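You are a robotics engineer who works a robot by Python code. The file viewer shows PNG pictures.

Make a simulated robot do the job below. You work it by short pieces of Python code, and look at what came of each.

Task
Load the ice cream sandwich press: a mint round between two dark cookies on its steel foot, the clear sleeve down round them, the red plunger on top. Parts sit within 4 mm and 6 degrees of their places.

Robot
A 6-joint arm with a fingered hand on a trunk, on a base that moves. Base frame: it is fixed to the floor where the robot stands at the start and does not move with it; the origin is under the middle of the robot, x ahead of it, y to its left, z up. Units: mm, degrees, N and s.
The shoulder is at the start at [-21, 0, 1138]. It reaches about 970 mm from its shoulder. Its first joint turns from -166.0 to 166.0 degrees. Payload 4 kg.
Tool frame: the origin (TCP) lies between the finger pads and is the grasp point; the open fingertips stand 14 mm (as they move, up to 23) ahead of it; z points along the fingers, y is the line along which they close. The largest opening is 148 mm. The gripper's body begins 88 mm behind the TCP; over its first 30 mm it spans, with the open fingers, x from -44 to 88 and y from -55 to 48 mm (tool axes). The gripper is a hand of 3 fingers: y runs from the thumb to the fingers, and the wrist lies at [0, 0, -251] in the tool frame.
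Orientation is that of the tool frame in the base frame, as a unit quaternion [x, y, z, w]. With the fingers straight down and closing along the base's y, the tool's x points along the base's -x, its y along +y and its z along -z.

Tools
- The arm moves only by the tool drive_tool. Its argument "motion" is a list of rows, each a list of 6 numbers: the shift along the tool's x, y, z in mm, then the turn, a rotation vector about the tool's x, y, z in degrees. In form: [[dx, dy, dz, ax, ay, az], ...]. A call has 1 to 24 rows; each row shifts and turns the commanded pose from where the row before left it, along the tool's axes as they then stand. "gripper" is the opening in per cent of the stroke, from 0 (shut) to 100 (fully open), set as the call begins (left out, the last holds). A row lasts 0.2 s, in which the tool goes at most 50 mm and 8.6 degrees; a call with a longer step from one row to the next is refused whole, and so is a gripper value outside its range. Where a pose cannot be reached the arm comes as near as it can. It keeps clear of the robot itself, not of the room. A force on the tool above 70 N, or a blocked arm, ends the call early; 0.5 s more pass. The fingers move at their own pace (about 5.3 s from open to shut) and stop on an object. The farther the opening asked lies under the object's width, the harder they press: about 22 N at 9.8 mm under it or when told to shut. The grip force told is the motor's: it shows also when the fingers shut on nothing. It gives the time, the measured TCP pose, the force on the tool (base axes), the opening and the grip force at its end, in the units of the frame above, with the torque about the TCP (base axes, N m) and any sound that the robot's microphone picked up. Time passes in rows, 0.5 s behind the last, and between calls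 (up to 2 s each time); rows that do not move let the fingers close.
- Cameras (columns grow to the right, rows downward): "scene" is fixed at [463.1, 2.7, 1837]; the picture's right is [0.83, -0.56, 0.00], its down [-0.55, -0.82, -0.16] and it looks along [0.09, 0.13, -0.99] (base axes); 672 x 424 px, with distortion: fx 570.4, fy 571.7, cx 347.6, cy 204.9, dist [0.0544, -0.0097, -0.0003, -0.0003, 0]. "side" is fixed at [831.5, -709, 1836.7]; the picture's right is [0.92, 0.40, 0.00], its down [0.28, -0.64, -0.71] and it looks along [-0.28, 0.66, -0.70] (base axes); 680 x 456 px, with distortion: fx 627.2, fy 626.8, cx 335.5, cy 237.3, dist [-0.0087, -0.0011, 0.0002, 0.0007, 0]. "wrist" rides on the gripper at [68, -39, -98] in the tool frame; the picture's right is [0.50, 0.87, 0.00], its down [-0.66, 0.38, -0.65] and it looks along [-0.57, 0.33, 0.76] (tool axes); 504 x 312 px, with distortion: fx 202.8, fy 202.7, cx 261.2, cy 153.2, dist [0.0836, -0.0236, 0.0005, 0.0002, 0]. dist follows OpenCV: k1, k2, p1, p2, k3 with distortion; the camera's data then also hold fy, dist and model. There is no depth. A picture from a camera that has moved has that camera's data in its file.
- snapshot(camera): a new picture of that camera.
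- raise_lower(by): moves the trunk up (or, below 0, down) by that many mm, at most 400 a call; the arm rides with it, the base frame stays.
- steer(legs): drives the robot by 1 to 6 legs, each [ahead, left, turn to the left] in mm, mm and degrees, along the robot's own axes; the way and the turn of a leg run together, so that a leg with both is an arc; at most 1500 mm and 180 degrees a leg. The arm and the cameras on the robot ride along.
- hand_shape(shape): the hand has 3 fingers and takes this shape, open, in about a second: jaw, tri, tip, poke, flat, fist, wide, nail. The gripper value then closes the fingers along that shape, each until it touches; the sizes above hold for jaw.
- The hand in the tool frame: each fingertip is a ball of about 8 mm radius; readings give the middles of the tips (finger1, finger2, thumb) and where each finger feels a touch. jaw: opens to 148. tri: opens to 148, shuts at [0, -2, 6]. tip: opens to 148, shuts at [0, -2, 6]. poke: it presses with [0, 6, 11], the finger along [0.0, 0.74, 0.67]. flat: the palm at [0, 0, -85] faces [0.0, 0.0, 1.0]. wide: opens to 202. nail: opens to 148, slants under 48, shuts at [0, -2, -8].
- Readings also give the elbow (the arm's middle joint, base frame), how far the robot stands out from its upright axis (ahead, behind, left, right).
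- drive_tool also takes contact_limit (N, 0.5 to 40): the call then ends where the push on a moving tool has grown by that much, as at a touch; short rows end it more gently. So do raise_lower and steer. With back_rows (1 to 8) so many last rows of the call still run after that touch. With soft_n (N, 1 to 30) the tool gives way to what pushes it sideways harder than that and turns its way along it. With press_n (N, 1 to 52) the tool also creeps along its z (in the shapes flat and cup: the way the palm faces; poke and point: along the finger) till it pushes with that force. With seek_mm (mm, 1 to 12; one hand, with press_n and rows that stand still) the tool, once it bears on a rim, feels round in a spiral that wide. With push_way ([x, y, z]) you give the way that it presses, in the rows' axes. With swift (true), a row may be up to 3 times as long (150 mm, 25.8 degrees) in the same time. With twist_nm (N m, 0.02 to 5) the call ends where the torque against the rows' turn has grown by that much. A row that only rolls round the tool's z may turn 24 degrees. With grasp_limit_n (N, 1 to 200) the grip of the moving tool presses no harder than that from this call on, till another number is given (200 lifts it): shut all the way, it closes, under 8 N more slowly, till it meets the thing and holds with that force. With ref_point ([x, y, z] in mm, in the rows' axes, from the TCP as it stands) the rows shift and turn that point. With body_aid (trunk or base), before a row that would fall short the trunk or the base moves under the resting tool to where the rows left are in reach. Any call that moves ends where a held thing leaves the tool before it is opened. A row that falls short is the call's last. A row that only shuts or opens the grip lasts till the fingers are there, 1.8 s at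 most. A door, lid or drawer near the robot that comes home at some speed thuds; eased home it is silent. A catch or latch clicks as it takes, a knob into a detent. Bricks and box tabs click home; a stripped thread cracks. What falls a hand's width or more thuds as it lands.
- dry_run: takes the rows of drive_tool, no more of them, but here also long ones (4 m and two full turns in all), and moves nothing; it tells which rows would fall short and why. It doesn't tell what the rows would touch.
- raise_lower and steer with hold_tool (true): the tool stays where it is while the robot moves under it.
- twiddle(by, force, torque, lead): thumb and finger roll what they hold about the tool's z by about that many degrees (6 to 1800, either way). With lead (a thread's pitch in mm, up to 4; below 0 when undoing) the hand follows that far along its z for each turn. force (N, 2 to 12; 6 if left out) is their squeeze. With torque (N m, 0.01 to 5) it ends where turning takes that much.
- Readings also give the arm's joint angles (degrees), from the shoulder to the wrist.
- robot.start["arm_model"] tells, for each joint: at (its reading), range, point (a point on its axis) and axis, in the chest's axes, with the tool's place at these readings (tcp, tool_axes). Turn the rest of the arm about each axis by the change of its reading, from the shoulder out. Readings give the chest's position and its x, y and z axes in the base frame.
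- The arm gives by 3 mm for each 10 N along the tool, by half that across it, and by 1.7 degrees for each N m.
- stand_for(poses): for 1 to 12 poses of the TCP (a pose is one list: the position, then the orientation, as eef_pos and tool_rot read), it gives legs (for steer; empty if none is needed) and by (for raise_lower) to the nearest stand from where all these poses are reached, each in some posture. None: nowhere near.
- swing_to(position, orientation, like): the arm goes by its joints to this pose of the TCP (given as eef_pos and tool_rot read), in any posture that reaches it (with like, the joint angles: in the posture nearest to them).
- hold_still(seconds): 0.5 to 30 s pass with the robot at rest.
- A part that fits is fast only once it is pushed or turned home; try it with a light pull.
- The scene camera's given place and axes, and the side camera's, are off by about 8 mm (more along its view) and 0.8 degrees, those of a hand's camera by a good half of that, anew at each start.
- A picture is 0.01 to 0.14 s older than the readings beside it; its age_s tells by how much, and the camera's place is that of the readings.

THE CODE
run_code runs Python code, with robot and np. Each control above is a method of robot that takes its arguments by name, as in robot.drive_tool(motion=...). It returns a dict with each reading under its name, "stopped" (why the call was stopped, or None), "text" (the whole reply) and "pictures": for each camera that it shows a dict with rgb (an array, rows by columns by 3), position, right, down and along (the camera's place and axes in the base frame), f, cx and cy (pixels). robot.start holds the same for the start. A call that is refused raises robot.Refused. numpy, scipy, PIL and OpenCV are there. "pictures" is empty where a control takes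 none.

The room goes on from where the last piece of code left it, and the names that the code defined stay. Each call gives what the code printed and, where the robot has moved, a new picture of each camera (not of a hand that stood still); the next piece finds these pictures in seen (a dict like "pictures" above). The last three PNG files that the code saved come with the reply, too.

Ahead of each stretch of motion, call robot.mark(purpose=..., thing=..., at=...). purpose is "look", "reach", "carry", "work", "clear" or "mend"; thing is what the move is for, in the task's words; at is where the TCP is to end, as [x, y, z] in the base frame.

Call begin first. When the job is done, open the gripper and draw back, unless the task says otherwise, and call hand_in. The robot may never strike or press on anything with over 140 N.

Request:
begin()

```text
The code runs in /workdir/runs/start0.
t: 0.0
eef_pos: [314.0, -144.5, 1183.4]
tool_rot: [0.0, 1.0, 0.0, 0.0]
wrist_force: [0.2, -0.4, 0.2]
torque: [0.02, 0.01, 0.01]
grip_width: 148.1
finger_force: 0.1
shape: jaw
fingertips: [[71.4, 40.6, 5.7], [-71.5, 40.5, 6.8], [0.3, -81.8, 6.1]]
joint angles: [25.9, -8.1, 0.0, 111.3, 3.2, 70.6, -116.8]
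elbow: [10.4, 10.4, 1515.2]
trunk travel left (down, up): [-286.0, 31.0]
robot x, y, heading: [-1.9, -0.1, -0.2]
stands out: [397.0, 269.0, 364.0, 260.0]
chest position: [-51.3, 0.5, 1139.9]
chest axes: [[0.9929, 0.0, -0.1192], [0.0, 1.0, 0.0], [0.1192, 0.0, 0.9929]]
at 0 s; pictures: scene, wrist, side
```

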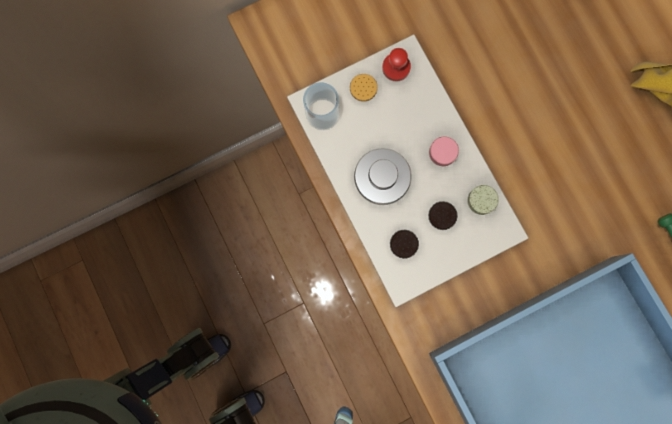

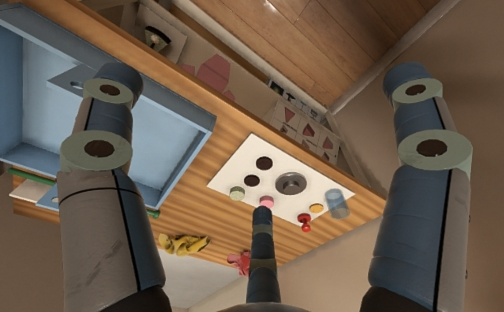

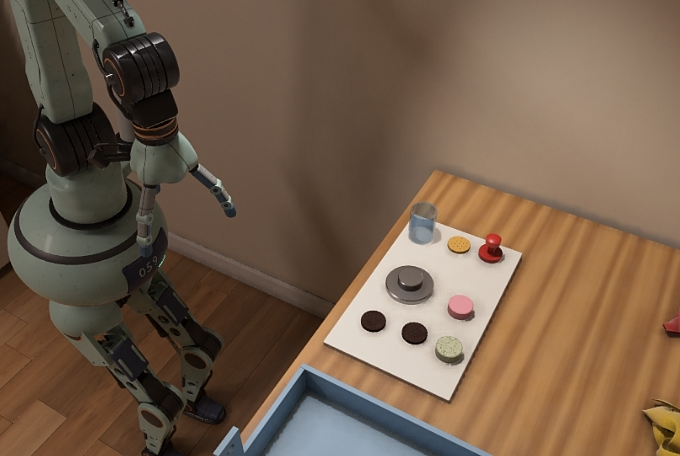

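```python
import cv2, pprint
from PIL import Image
S=robot.start
for k,v in S.items():
    if k!='pictures': print(k, v)
P=S['pictures']
for k,v in P.items():
    print(k,{a:b for a,b in v.items() if a!='rgb'})
def crop(p,box,s,name):
    im=Image.fromarray(np.asarray(p['rgb']).astype(np.uint8)).crop(box)
    im=im.resize((im.width*s,im.height*s),Image.BICUBIC); im.save(name)
crop(P['scene'],(280,25,540,315),4,'a.png')
crop(P['side'],(315,190,535,410),5,'b.png')
crop(P['wrist'],(200,120,370,250),6,'c.png')
```

```text
stopped None
text t: 0.0
eef_pos: [314.0, -144.5, 1183.4]
tool_rot: [0.0, 1.0, 0.0, 0.0]
wrist_force: [0.2, -0.4, 0.2]
torque: [0.02, 0.01, 0.01]
grip_width: 148.1
finger_force: 0.1
shape: jaw
fingertips: [[71.4, 40.6, 5.7], [-71.5, 40.5, 6.8], [0.3, -81.8, 6.1]]
joint angles: [25.9, -8.1, 0.0, 111.3, 3.2, 70.6, -116.8]
elbow: [10.4, 10.4, 1515.2]
trunk travel left (down, up): [-286.0, 31.0]
robot x, y, heading: [-1.9, -0.1, -0.2]
stands out: [397.0, 269.0, 364.0, 260.0]
chest position: [-51.3, 0.5, 1139.9]
chest axes: [[0.9929, 0.0, -0.1192], [0.0, 1.0, 0.0], [0.1192, 0.0, 0.9929]]
t 0.0
eef_pos [314.0, -144.5, 1183.4]
tool_rot [0.0, 1.0, 0.0, 0.0]
wrist_force [0.2, -0.4, 0.2]
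torque [0.02, 0.01, 0.01]
grip_width 148.1
finger_force 0.1
shape jaw
fingertips [[71.4, 40.6, 5.7], [-71.5, 40.5, 6.8], [0.3, -81.8, 6.1]]
joint angles [25.9, -8.1, 0.0, 111.3, 3.2, 70.6, -116.8]
elbow [10.4, 10.4, 1515.2]
trunk travel left (down, up) [-286.0, 31.0]
robot x, y, heading [-1.9, -0.1, -0.2]
stands out [397.0, 269.0, 364.0, 260.0]
chest position [-51.3, 0.5, 1139.9]
chest axes [[0.9929, 0.0, -0.1192], [0.0, 1.0, 0.0], [0.1192, 0.0, 0.9929]]
arm_model {'at': [25.87, -8.08, 0.0, 111.33, 3.16, 70.61, -116.76], 'range': [[-164.0, 164.0], [-84.0, 118.0], [0.0, 0.0], [2.0, 147.0], [-164.0, 164.0], [-115.0, 115.0], [-172.0, 172.0]], 'point': [[30.0, 0.0, -167.5], [30.0, 0.0, 0.0], [15.8, 6.9, 111.2], [16.5, 6.5, 376.0], [121.2, -44.2, 387.7], [327.0, -144.0, 333.8], [335.4, -144.0, 264.3]], 'axis': [[0.0, 0.0, -1.0], [0.4363, 0.8998, 0.0], [0.0, 0.0, 0.0], [0.4363, 0.8998, 0.0], [0.8758, -0.4247, -0.2292], [0.447, 0.8929, 0.0537], [0.1192, 0.0, -0.9929]], 'slides': [False, False, False, False, False, False, False], 'tcp': [356.9, -144.0, 84.9], 'tool_axes': [[-0.9929, 0.0, -0.1192], [0.0, 1.0, 0.0], [0.1192, 0.0, -0.9929]]}
scene {'position': array([ 463.1,    2.7, 1837. ]), 'right': array([ 0.8302, -0.5575,  0.    ]), 'down': array([-0.5506, -0.8198, -0.1573]), 'along': array([ 0.0877,  0.1306, -0.9875]), 'f': 570.4, 'cx': 347.6, 'cy': 204.9, 'fy': 571.7, 'dist': array([ 0.0544, -0.0097, -0.0003, -0.0003,  0.    ]), 'model': 'radial', 'age_s': 0.091}
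wrist {'position': array([ 247.3, -184. , 1281. ]), 'right': array([-4.991e-01,  8.665e-01,  4.000e-04]), 'down': array([0.6551, 0.3769, 0.6548]), 'along': array([ 0.5673,  0.327 , -0.7558]), 'f': 202.8, 'cx': 261.2, 'cy': 153.2, 'fy': 202.7, 'dist': array([ 0.0836, -0.0236,  0.0005,  0.0002,  0.    ]), 'model': 'radial', 'age_s': 0.028}
side {'position': array([ 831.5, -709. , 1836.7]), 'right': array([0.9183, 0.3959, 0.    ]), 'down': array([ 0.2772, -0.643 , -0.7139]), 'along': array([-0.2826,  0.6556, -0.7002]), 'f': 627.2, 'cx': 335.5, 'cy': 237.3, 'fy': 626.8, 'dist': array([-0.0087, -0.0011,  0.0002,  0.0007,  0.    ]), 'model': 'radial', 'age_s': 0.038}
at 0 s; pictures: a.png, b.png, c.png
```

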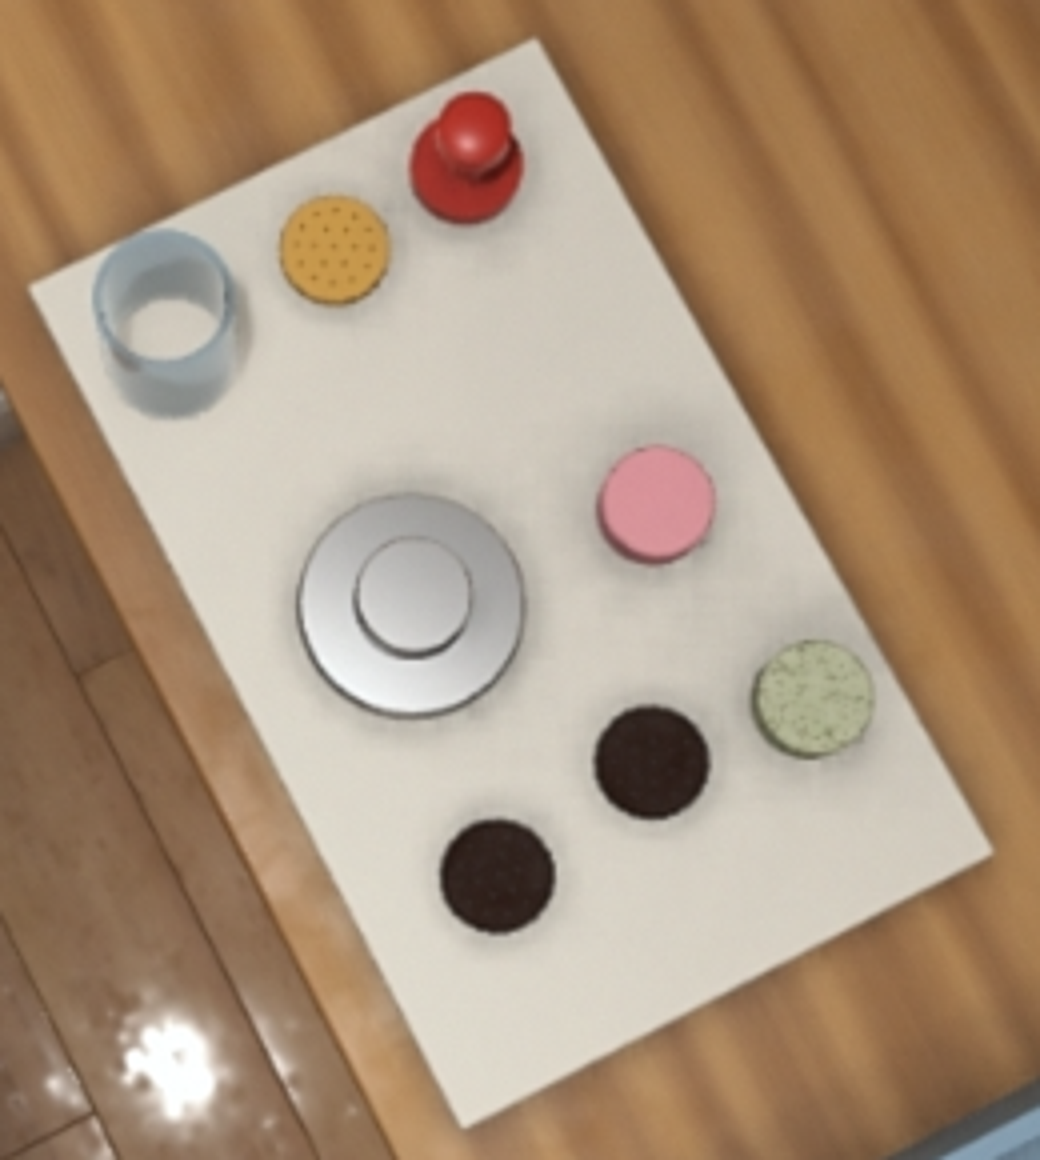

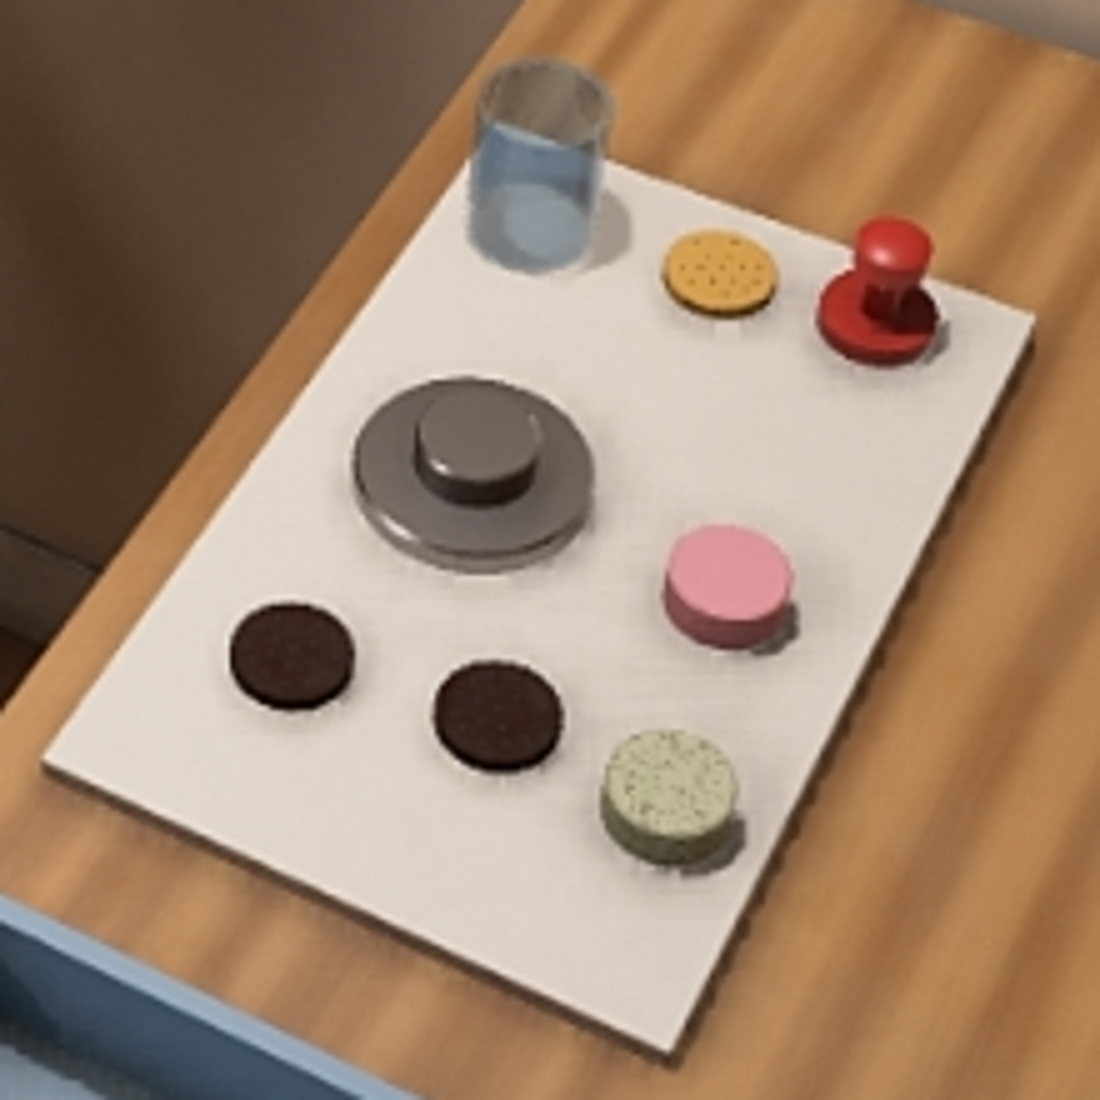

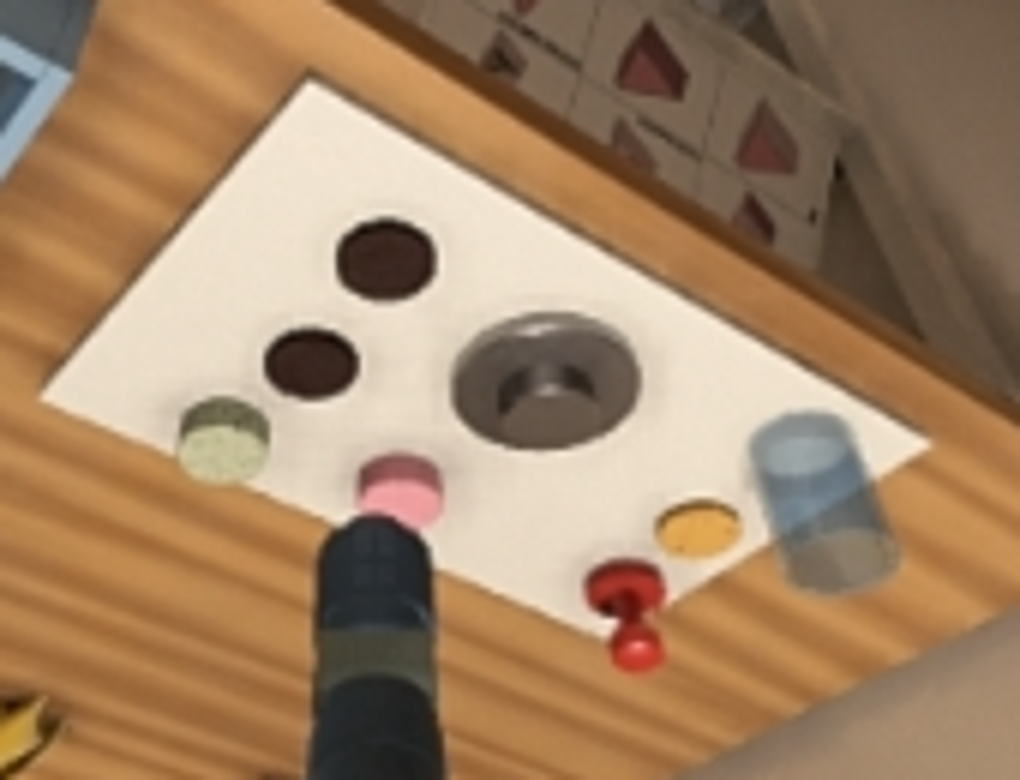

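```python
from scipy.optimize import least_squares
from scipy.spatial.transform import Rotation as Rot
def camK(p): return np.array([[p['f'],0,p['cx']],[0,p['fy'],p['cy']],[0,0,1.]])
def camR(p):
    R=np.array([p['right'],p['down'],p['along']],float)
    U,_,Vt=np.linalg.svd(R); return U@Vt
def proj(p,X):
    X=np.atleast_2d(X).astype(float)
    Y=(X-p['position'])@camR(p).T
    x=Y[:,0]/Y[:,2]; y=Y[:,1]/Y[:,2]; r2=x*x+y*y
    k1,k2,p1,p2,k3=p['dist']
    d=1+k1*r2+k2*r2*r2+k3*r2**3
    xd=x*d+2*p1*x*y+p2*(r2+2*x*x); yd=y*d+p1*(r2+2*y*y)+2*p2*x*y
    return np.c_[p['f']*xd+p['cx'],p['fy']*yd+p['cy']]
def ray(p,uv):
    uv=np.atleast_2d(uv).astype(float)
    n=cv2.undistortPointsIter(uv.reshape(-1,1,2),camK(p),np.array(p['dist'],float),None,None,(3,50,1e-9)).reshape(-1,2)
    d=np.c_[n,np.ones(len(n))]@camR(p)
    return d/np.linalg.norm(d,axis=1)[:,None]
def onz(p,uv,z):
    d=ray(p,uv); t=(z-p['position'][2])/d[:,2]
    return p['position']+d*t[:,None]
def tri(obs):
    A=np.zeros((3,3));b=np.zeros(3)
    for p,uv in obs:
        d=ray(p,uv)[0];M=np.eye(3)-np.outer(d,d);A+=M;b+=M@p['position']
    X=np.linalg.solve(A,b)
    return X,[np.round(proj(p,X)[0]-uv,1) for p,uv in obs]
def un(box,s,uv): return np.array(box[:2])+(np.array(uv)+.5)/s-.5
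bs=(280,25);bd=(315,190);bw=(200,120)
pts={'c1':((497,875),(292,652),(386,262)),'c2':((652,761),(498,712),(311,366)),'mint':((815,696),(670,782),(223,454)),
'pink':((657,500),(729,573),(402,502)),'foot':((414,594),(479,433),(549,418)),'crack':((335,248),(720,270),(698,530)),
'sleeve_top':((163,296),(545,103),(845,562)),'knob':((475,130),(893,250),(638,648)),
'k1':((465,1128),(43,758),(310,80)),'k2':((993,853),(671,1052),(42,398)),'k3':((538,38),(1033,317),None),'k4':((28,287),None,(931,442))}
for k,(a,b,c) in pts.items():
    o=[]
    if a:o.append((P['scene'],un(bs,4,a)))
    if b:o.append((P['side'],un(bd,5,b)))
    if c:o.append((P['wrist'],un(bw,6,c)))
    X,e=tri(o); print(k,X.round(1),e, tri(o[:2])[0].round(1))
def snap(cam,n=1):
    L=[robot.snapshot(camera=cam)['pictures'][cam] for i in range(n)]
    p=dict(L[-1]); p['rgb']=np.mean([np.asarray(l['rgb'],float) for l in L],0); return p
A0={c:snap(c,8) for c in ['scene','side','wrist']}
crop(A0['scene'],(280,25,540,315),4,'a.png')
crop(A0['side'],(315,190,535,410),5,'b.png')
crop(A0['side'],(100,100,280,280),5,'c.png')
```

```text
c1 [594.4  24.  857.3] [array([ 0.2, -1. ]), array([-0.6, -0.3]), array([-0.4, -0.2])] [594.5  23.5 856.8]
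c2 [678.   27.5 857.9] [array([ 0. , -1.1]), array([-0.7, -0.2]), array([-0.4, -0.2])] [678.2  26.7 858. ]
mint [749.1  11.8 872.1] [array([-0. , -1.4]), array([-0.8, -0.4]), array([-0.6, -0.3])] [749.3  10.5 871.9]
pink [742.8 120.1 869.3] [array([-0.6, -1.2]), array([-0.7, -0. ]), array([-0.6, -0.1])] [743.2 118.3 870.9]
foot [630.2 142.1 879.9] [array([ 0. , -0.8]), array([-0.7,  0.1]), array([-0.2,  0. ])] [630.4 141.5 880.6]
crack [692.9 296.1 857.1] [array([-0.6, -0.6]), array([-0.5,  0.3]), array([-0.3,  0.2])] [693.3 294.1 859.8]
sleeve_top [605.2 298.5 924.6] [array([-0.9, -0.4]), array([-0.2, -0.2]), array([-0.8, -0.1])] [606.  296.7 925.7]
knob [762.8 295.1 898. ] [array([-1.3, -1. ]), array([-0.6,  0.3]), array([-0.8,  0.1])] [763.3 291.8 901.6]
k1 [523.  -56.2 850.1] [array([ 0.2, -1.2]), array([-0.6, -0.5]), array([-0.5, -0.4])] [522.9 -57.  849.4]
k2 [779.3 -84.8 850.4] [array([-0.1, -2.4]), array([-1.2, -0.7]), array([-1.1, -0.5])] [779.4 -87.  850.8]
k3 [826.2 326.  854.4] [array([ 0. , -0.1]), array([-0.1,  0. ])] [826.2 326.  854.4]
k4 [569.2 359.  849.6] [array([-0.4, -0. ]), array([-0.2,  0. ])] [569.2 359.  849.6]
at 0 s; pictures: a.png, b.png, c.png
```

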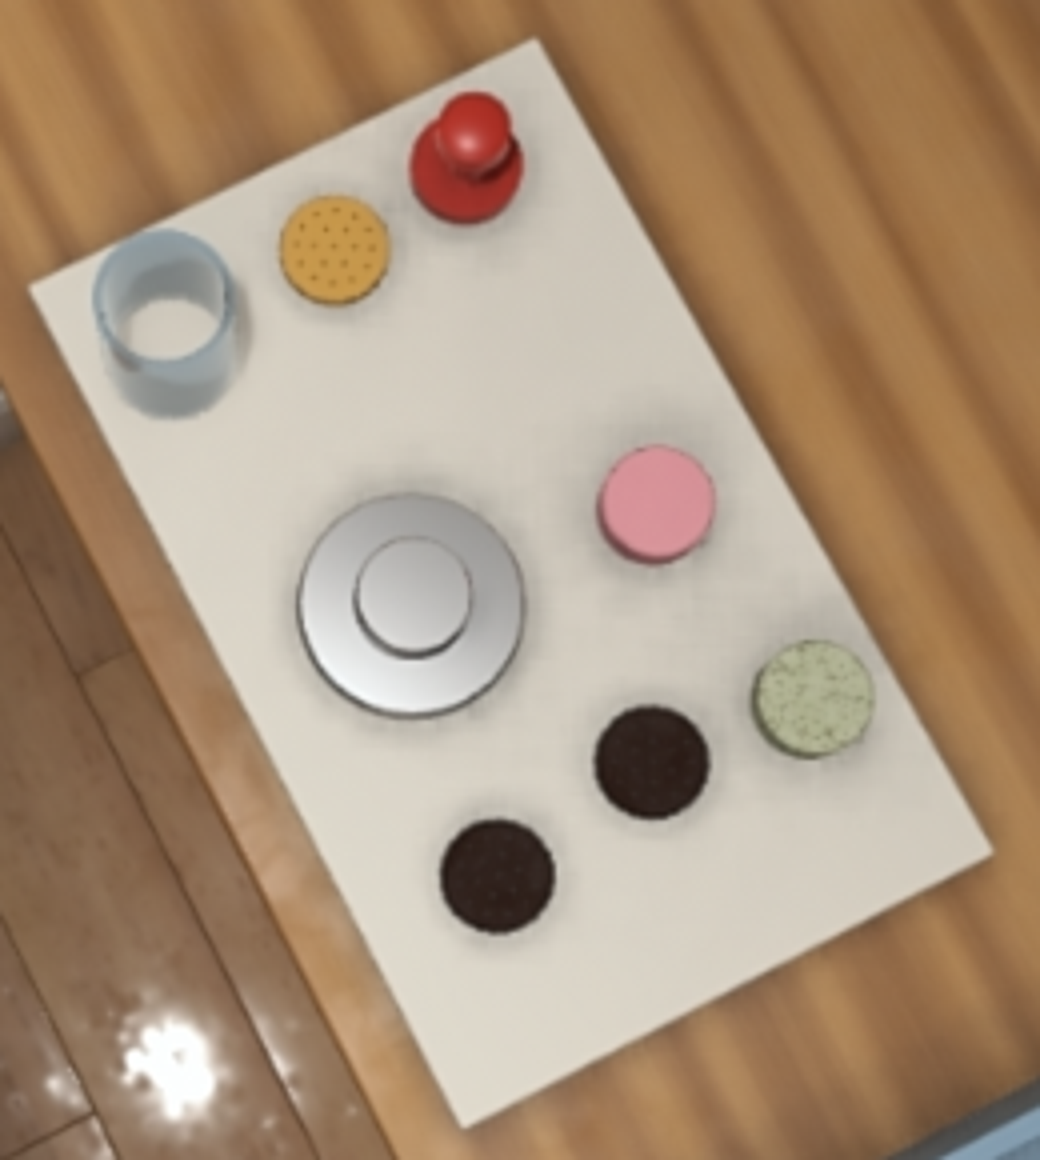

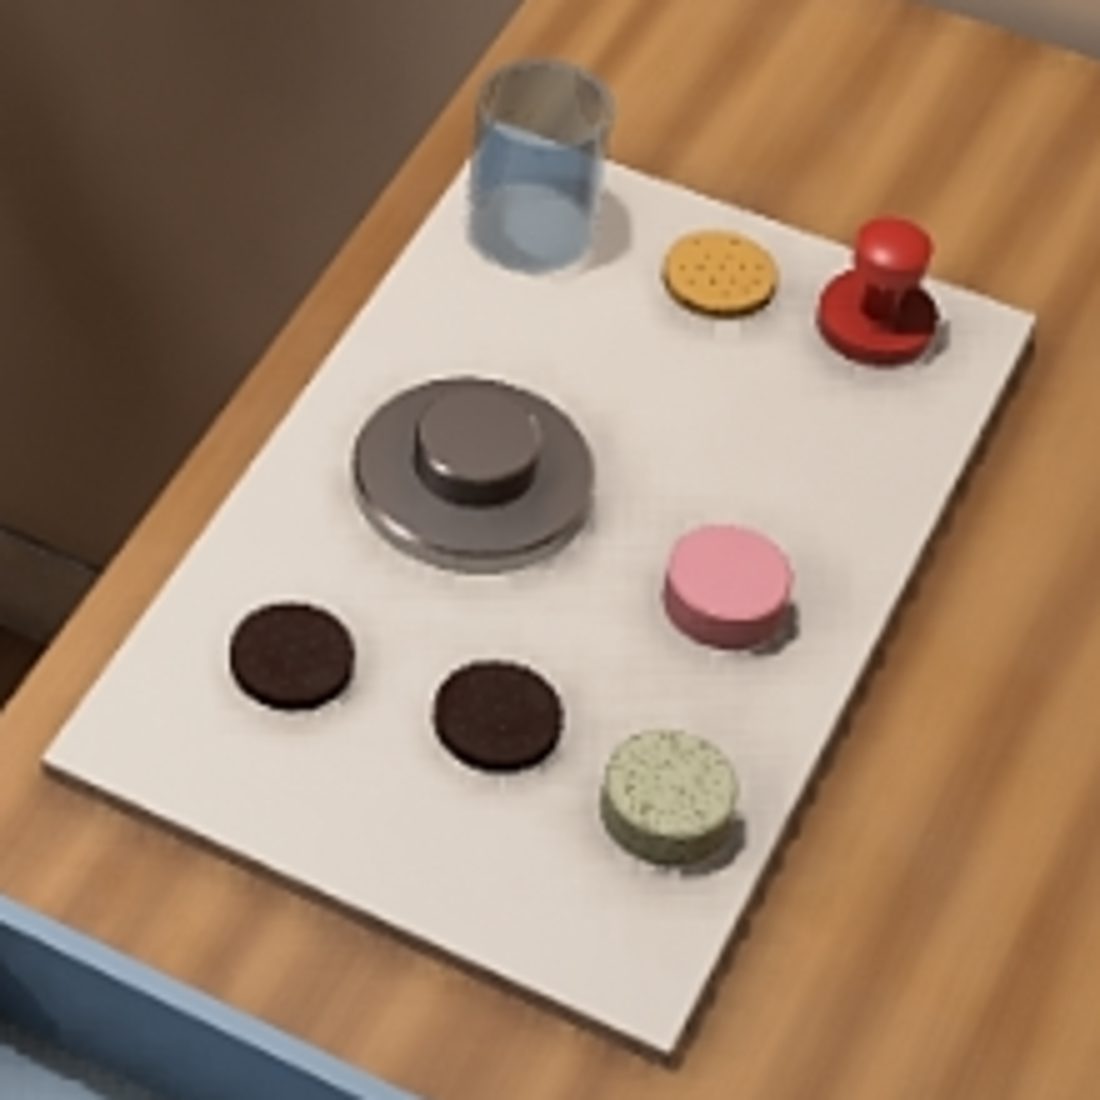

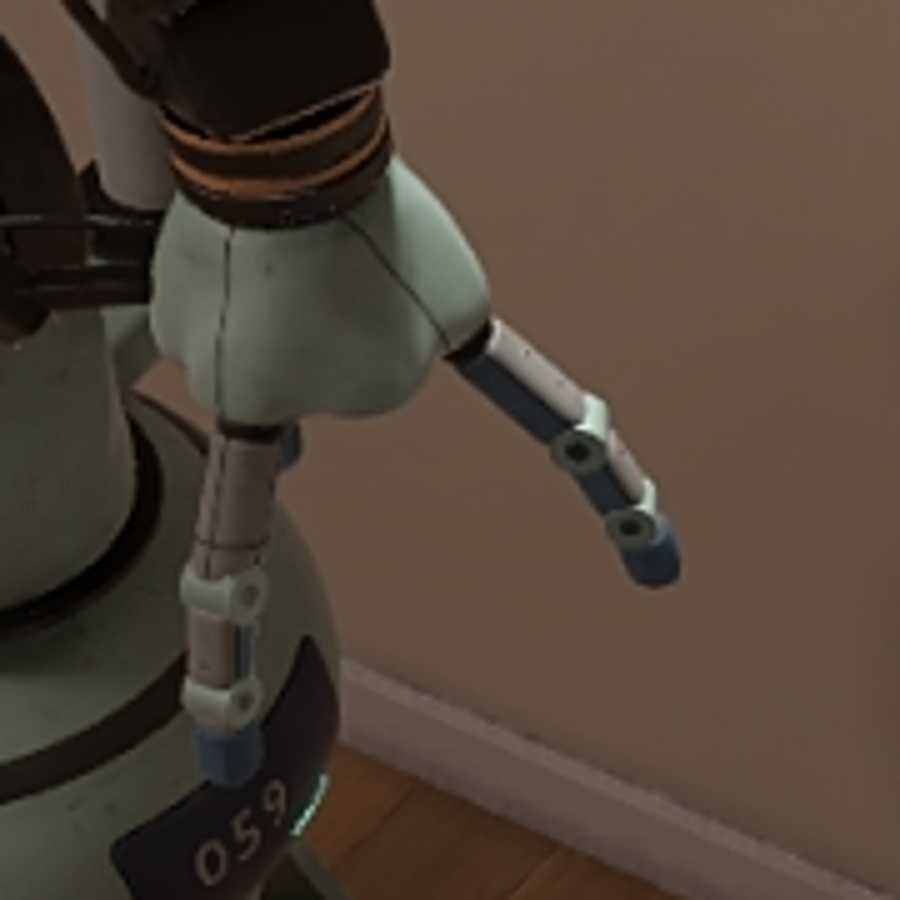

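```python
q0=[0,1,0,0]
poses=[[594,24,865],[678,27,865],[749,12,868],[749,12,960],[630,142,890],[630,142,1040],[605,298,915],[605,298,1030],[763,295,905],[763,295,1020]]
r=robot.stand_for(poses=[p+q0 for p in poses]); print(r['text'])
for p in poses:
    r=robot.stand_for(poses=[p+q0]); print(p,r['text'])
crop(A0['side'],(395,195,515,275),9,'a.png')
crop(A0['scene'],(295,35,425,135),9,'b.png')
crop(A0['side'],(350,255,485,370),9,'c.png')
```

```text
legs: [[225.0, 150.0, 0.0]]
by: 0.0
[594, 24, 865] legs: [[75.0, 0.0, 0.0]]
by: 0.0
[678, 27, 865] legs: [[150.0, 0.0, 0.0]]
by: 0.0
[749, 12, 868] legs: [[225.0, 0.0, 0.0]]
by: 0.0
[749, 12, 960] legs: [[225.0, 0.0, 0.0]]
by: 0.0
[630, 142, 890] legs: [[75.0, 75.0, 0.0]]
by: 0.0
[630, 142, 1040] legs: [[150.0, 0.0, 0.0]]
by: 0.0
[605, 298, 915] legs: [[150.0, 0.0, 0.0]]
by: 0.0
[605, 298, 1030] legs: [[150.0, 0.0, 0.0]]
by: 0.0
[763, 295, 905] legs: [[225.0, 150.0, 0.0]]
by: 0.0
[763, 295, 1020] legs: [[225.0, 225.0, 0.0]]
by: 0.0
at 0 s; pictures: scene, wrist, side, a.png, b.png, c.png
```

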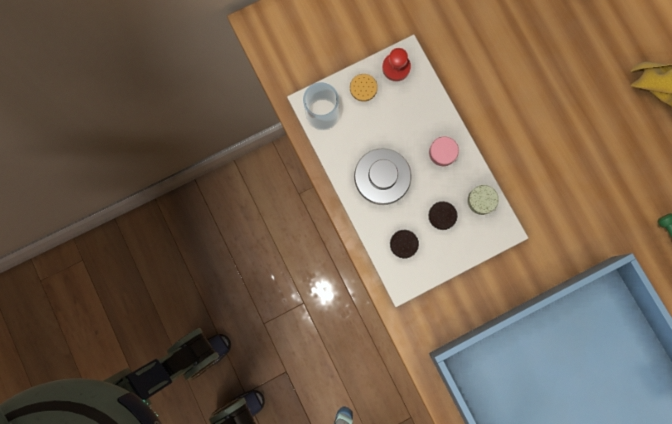

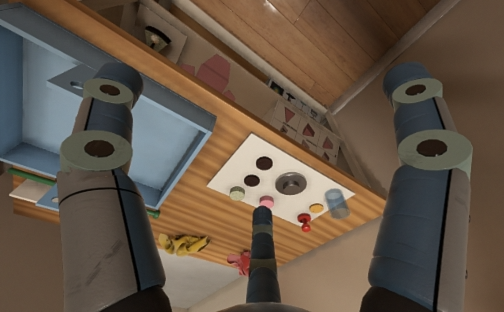

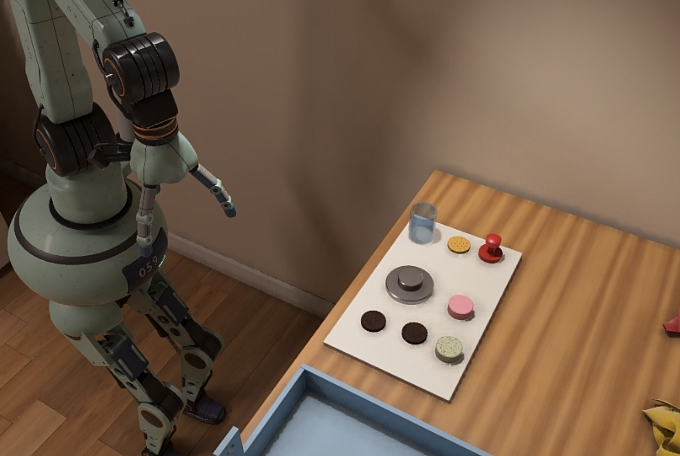

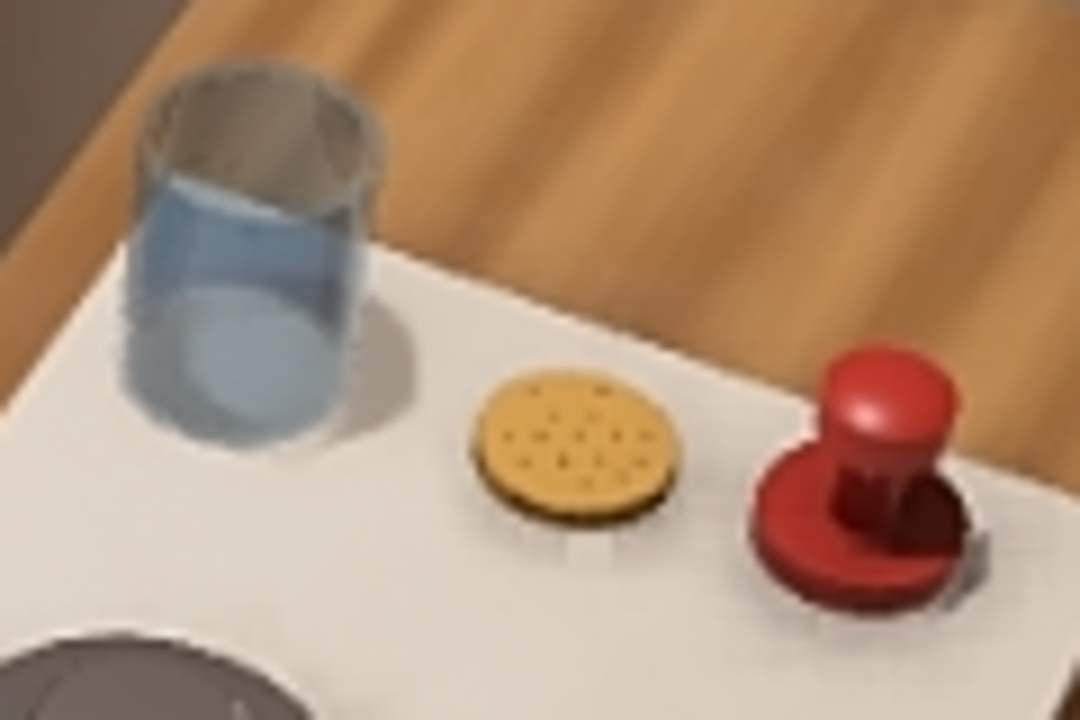

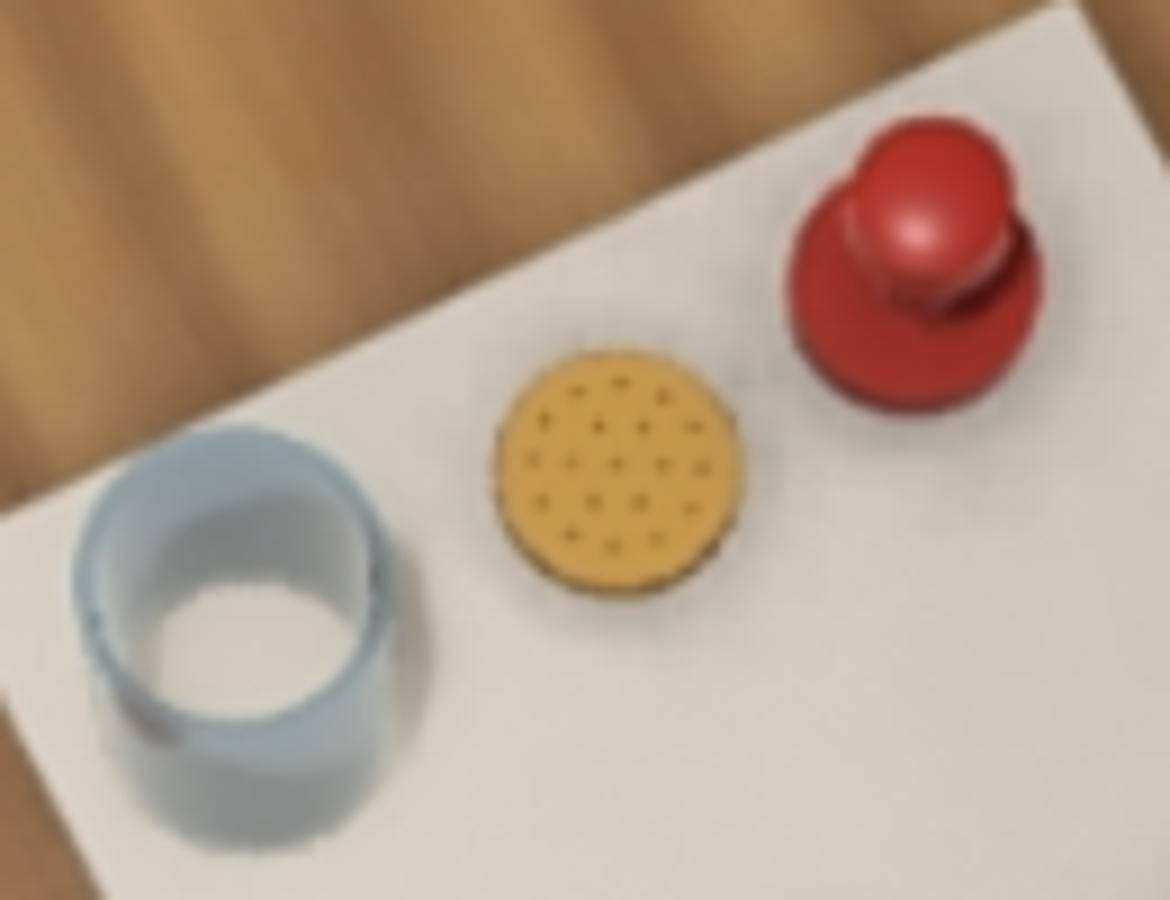

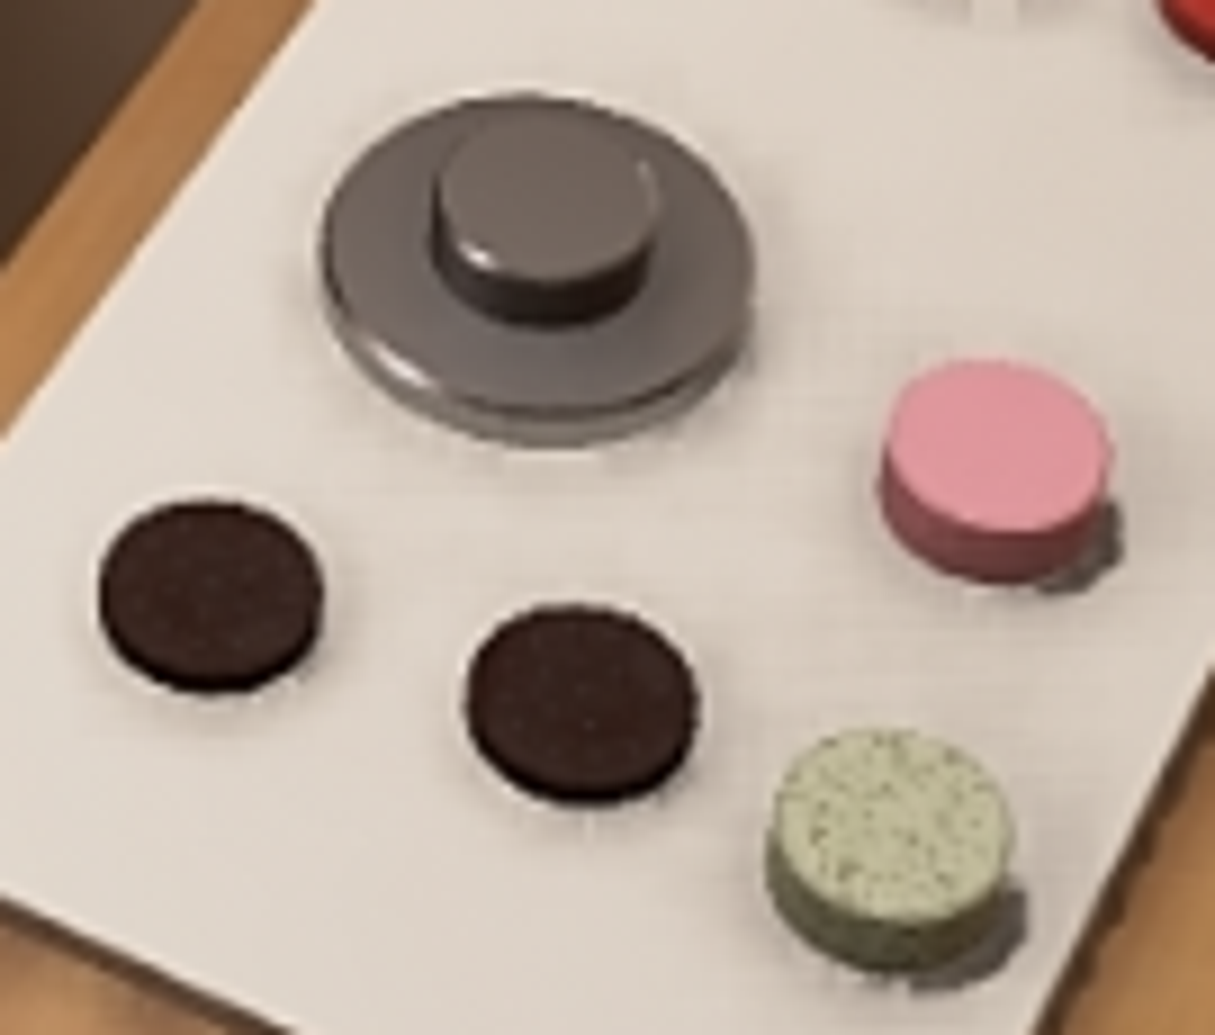

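```python
sc=A0['scene'];sd=A0['side'];wr=A0['wrist']
print('table edge',onz(sc,[(229,17),(300,160),(432,420)],843).round())
print('wall foot',onz(sc,[(0,272),(140,205),(283,135)],0).round())
print('wall foot side',onz(sd,[(175,251),(325,318)],0).round())
print('feet',onz(sc,[(230,343),(264,400)],30).round())
print('cabinet foot', onz(wr,[(333,113),(250,65),(150,5)],0).round())
print('belly', onz(sc,[(160,420),(130,392),(75,379),(10,400)],800).round())
print('tray', tri([(sc,(432,353)),(sd,(304,365))]))

from scipy.ndimage import map_coordinates, gaussian_filter
def circ(c,r,z,ang): return np.c_[c[0]+r*np.cos(ang),c[1]+r*np.sin(ang),np.full(len(ang),z)]
def overlay(p,box,s,curves,name,pts=None):
    im=Image.fromarray(np.clip(np.asarray(p['rgb']),0,255).astype(np.uint8)).crop(box)
    im=np.array(im.resize((im.width*s,im.height*s),Image.BICUBIC))
    for X in curves:
        uv=(proj(p,X)-box[:2]+.5)*s-.5
        for u in uv: cv2.circle(im,(int(round(u[0])),int(round(u[1]))),1,(0,255,0),-1)
    if pts is not None:
        for u in (np.array(pts)-box[:2]+.5)*s-.5: cv2.circle(im,(int(round(u[0])),int(round(u[1]))),1,(255,0,255),-1)
    Image.fromarray(im).save(name)
an=np.linspace(0,2*np.pi,48,endpoint=False)
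def model_curves(M):
    return [circ(c,r,z,an) for c,r,z in M]
zb=850.5
M=[((594.4,24),24.3,zb),((594.4,24),24.3,zb+7),((678,27),24.3,zb),((678,27),24.3,zb+7),((749,11),25,zb+1),((749,11),25,zb+21),
((630.3,141.7),49,zb+1),((630.3,141.7),49,zb+10),((630.3,141.7),25,zb+10),((630.3,141.7),25,zb+29),
((606,297),29,zb+2),((606,297),29,zb+75),((763,292),25,zb+3),((763,292),25,zb+12),((763,292),15,zb+55),((763,292),15,zb+40)]
overlay(sd,(350,190,520,375),6,model_curves(M),'a.png')
overlay(sc,(290,35,510,270),5,model_curves(M),'b.png')
```

```text
table edge [[ 565.  547.  843.]
 [ 526.  249.  843.]
 [ 467. -242.  843.]]
wall foot [[-399.  677.    0.]
 [  68.  620.    0.]
 [ 579.  560.    0.]]
wall foot side [[-482.  677.    0.]
 [ 223.  604.    0.]]
feet [[  84.   87.   30.]
 [  82. -112.   30.]]
cabinet foot [[ 631.  622.    0.]
 [ 635.  -38.    0.]
 [ 640. -595.    0.]]
belly [[  80.   10.  800.]
 [  61.   78.  800.]
 [  -6.  150.  800.]
 [-112.  182.  800.]]
tray (array([ 526.59647512, -146.41228611,  892.99660665]), [array([ 0.3, -0.7]), array([-0.7,  0. ])])
at 0 s; pictures: a.png, b.png
```

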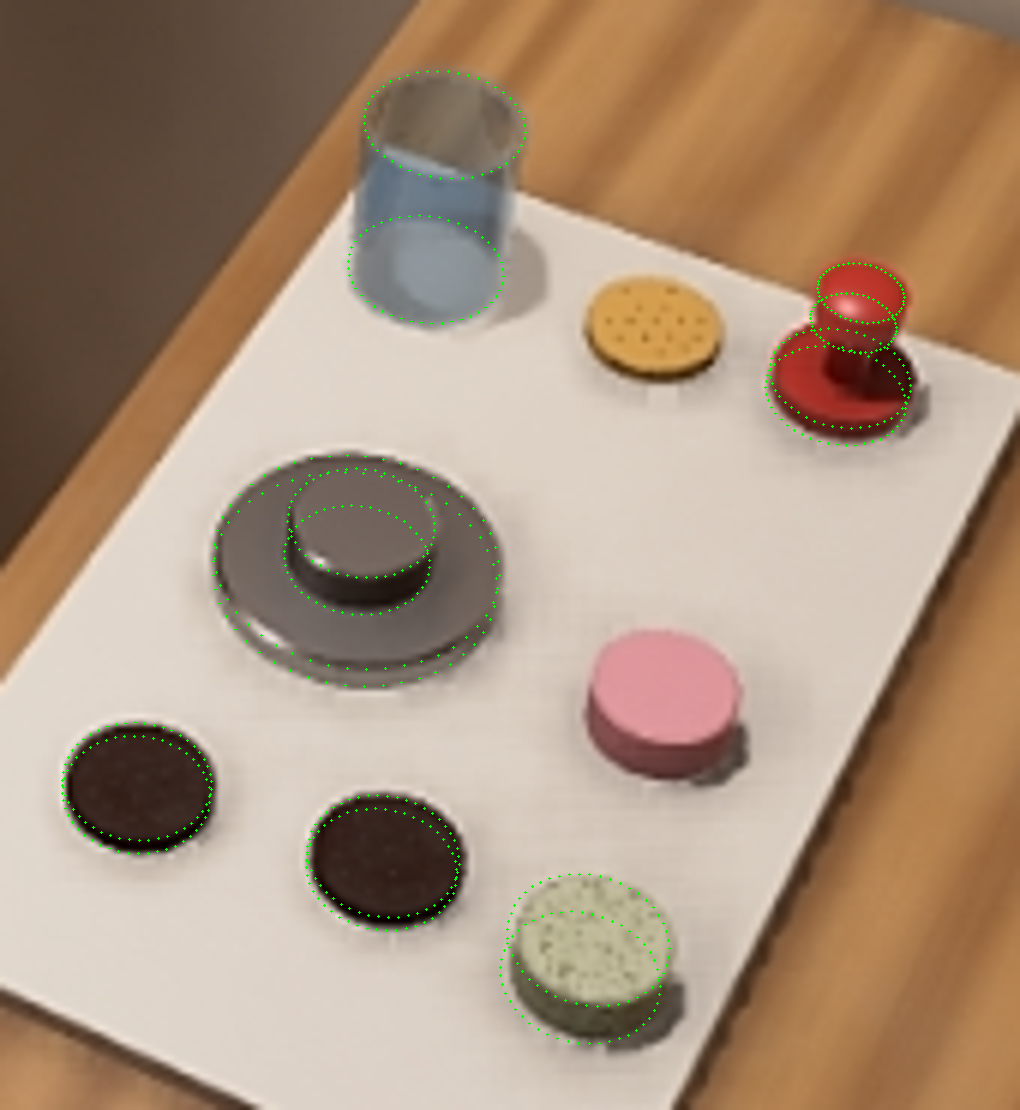

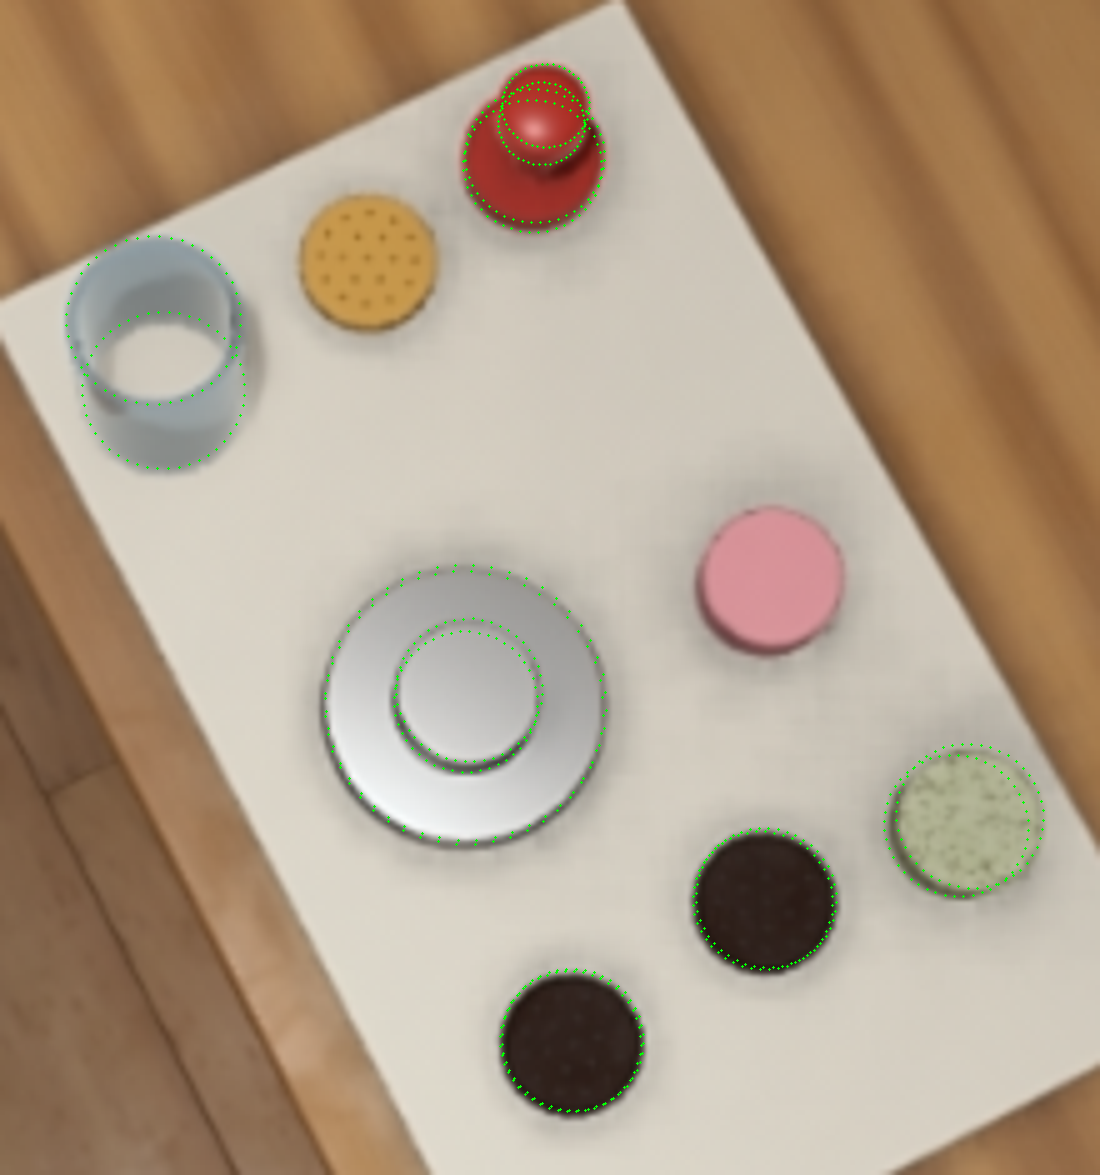

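```python
robot.mark(purpose="reach",thing="dark cookie",at=[569,5,1183])
r=robot.steer(legs=[[255,150,0]]); print(r['text'])
last=r
```

```text
t: 2.4
eef_pos: [566.2, 4.4, 1183.0]
tool_rot: [0.001, 1.0, 0.0, 0.0]
wrist_force: [-0.6, 0.3, -0.8]
torque: [-0.03, -0.02, -0.01]
grip_width: 148.1
finger_force: 0.1
shape: jaw
fingertips: [[71.4, 40.6, 5.7], [-71.5, 40.5, 6.8], [0.3, -81.8, 6.1]]
joint angles: [25.9, -8.1, 0.0, 111.3, 3.2, 70.6, -116.8]
elbow: [261.1, 157.6, 1511.1]
trunk travel left (down, up): [-286.0, 31.0]
robot x, y, heading: [252.3, 150.5, -0.2]
stands out: [397.0, 269.0, 365.0, 260.0]
chest position: [201.8, 149.7, 1141.9]
chest axes: [[0.9928, -0.0015, -0.1196], [0.0015, 1.0, -0.0002], [0.1196, 0.0, 0.9928]]
at 2 s; pictures: scene, wrist, side
```

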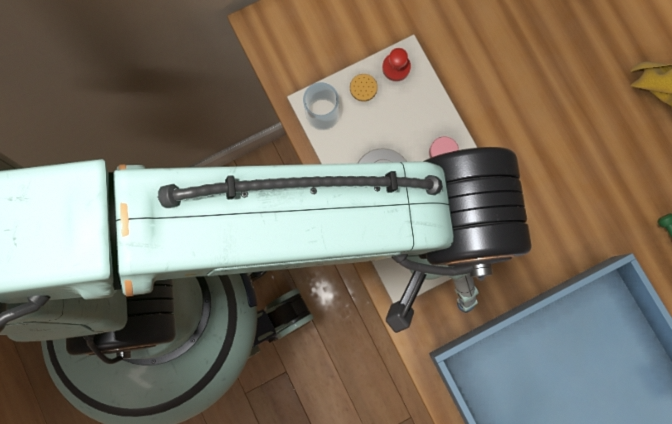

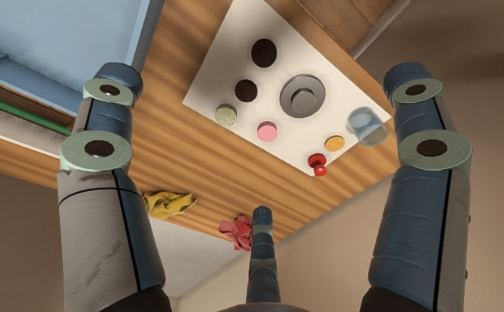

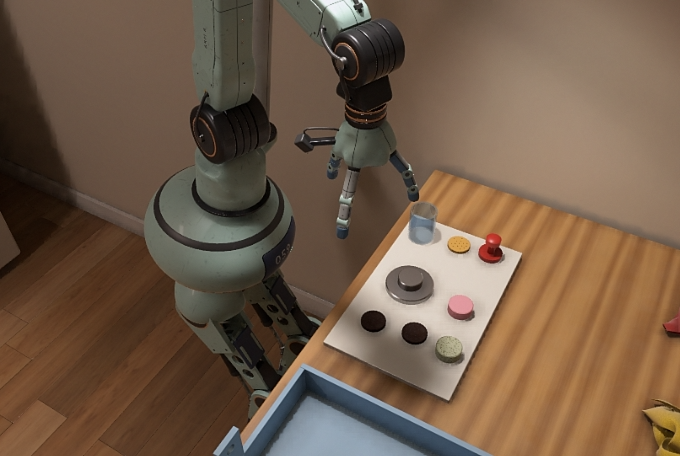

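```python
print('cam body',tri([(seen['scene'],(400,316)),(seen['side'],(303,143))]))
views=[]
def keep(r,tag,n=4):
    v=dict(tag=tag,pos=np.array(r['eef_pos'],float),q=np.array(r['tool_rot'],float),tips=np.array(r['fingertips'],float),
           wrist=snap('wrist',n),side=snap('side',n),scene=snap('scene',2))
    views.append(v); return v
views.append(dict(tag='start',pos=np.array(S['eef_pos']),q=np.array(S['tool_rot']),tips=np.array(S['fingertips']),**A0))
keep(last,'stand')
R0=Rot.from_quat([0,1,0,0])
def rows_for(p0,Ra,pts,Rs):
    rows=[];p=np.array(p0,float);R=Ra
    for x,Q in zip(pts,Rs):
        rows.append([float(a) for a in np.r_[R.inv().apply(x-p),np.degrees((R.inv()*Q).as_rotvec())]]);p=np.array(x,float);R=Q
    return rows
def bez(C,t):
    C=[np.array(c,float)[None,:] for c in C];t=np.asarray(t)[:,None]
    while len(C)>1: C=[(1-t)*a+t*b for a,b in zip(C[:-1],C[1:])]
    return C[0]
def plan(ctrl,n,Rg=R0,p0=None,Ra=None):
    p0=np.array(last['eef_pos'],float) if p0 is None else np.array(p0,float)
    Ra=Rot.from_quat(last['tool_rot']) if Ra is None else Ra
    if Rg is None: Rg=Ra
    D=bez([p0]+list(ctrl),np.linspace(0,1,400))
    s=np.r_[0,np.cumsum(np.linalg.norm(np.diff(D,axis=0),axis=1))]
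    u=np.arange(1,n+1)/n; e=0.75*(3*u**2-2*u**3)+0.25*u
    pts=np.c_[[np.interp(e*s[-1],s,D[:,i]) for i in range(3)]].T
    w=(Ra.inv()*Rg).as_rotvec()
    return rows_for(p0,Ra,pts,[Ra*Rot.from_rotvec(w*a) for a in e]),pts
def drive(rows,**k):
    global last
    last=robot.drive_tool(motion=rows,**k); print(last['text']); print('stopped',last['stopped']); return last
rows,pts=plan([[660,23,1080],[678,27,1000],[678,27,925]],13)
print(robot.dry_run(motion=rows)['text'])
robot.mark(purpose="reach",thing="dark cookie",at=[678,27,925])
drive(rows,gripper=47)
v=keep(last,'over_c2')
overlay(v['wrist'],(100,0,440,230),4,model_curves(M),'a.png')
crop(v['side'],(340,220,490,380),6,'b.png')
```

```text
cam body (array([ 492.59204207,  -40.0388604 , 1295.24292017]), [array([-0.5,  0.9]), array([ 0.7, -0. ])])
every row is in reach
fingertips at the last pose, as now bent (base frame): [[606.0, 68.0, 919.0], [748.0, 68.0, 919.0], [677.0, -55.0, 919.0]]
t: 5.4
eef_pos: [677.0, 29.8, 925.7]
tool_rot: [0.001, 1.0, 0.0, 0.0]
wrist_force: [-0.4, 0.4, -0.1]
torque: [-0.05, 0.02, 0.03]
grip_width: 70.2
finger_force: 0.0
shape: jaw
fingertips: [[37.1, 21.2, 6.1], [-37.0, 21.3, 5.9], [0.9, -43.1, 5.6]]
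joint angles: [15.4, 25.4, 0.0, 112.5, 3.1, 35.5, -107.8]
elbow: [455.4, 99.3, 1434.6]
joints allow a turn about the tool's z of: [280.0, -60.0]
trunk travel left (down, up): [-286.0, 31.0]
robot x, y, heading: [252.6, 150.7, -0.2]
stands out: [496.0, 269.0, 364.0, 260.0]
chest position: [201.6, 149.7, 1141.9]
chest axes: [[0.9929, -0.0015, -0.1191], [0.0015, 1.0, 0.0], [0.1191, -0.0001, 0.9929]]
stopped None
at 5 s; pictures: scene, wrist, side, a.png, b.png
```

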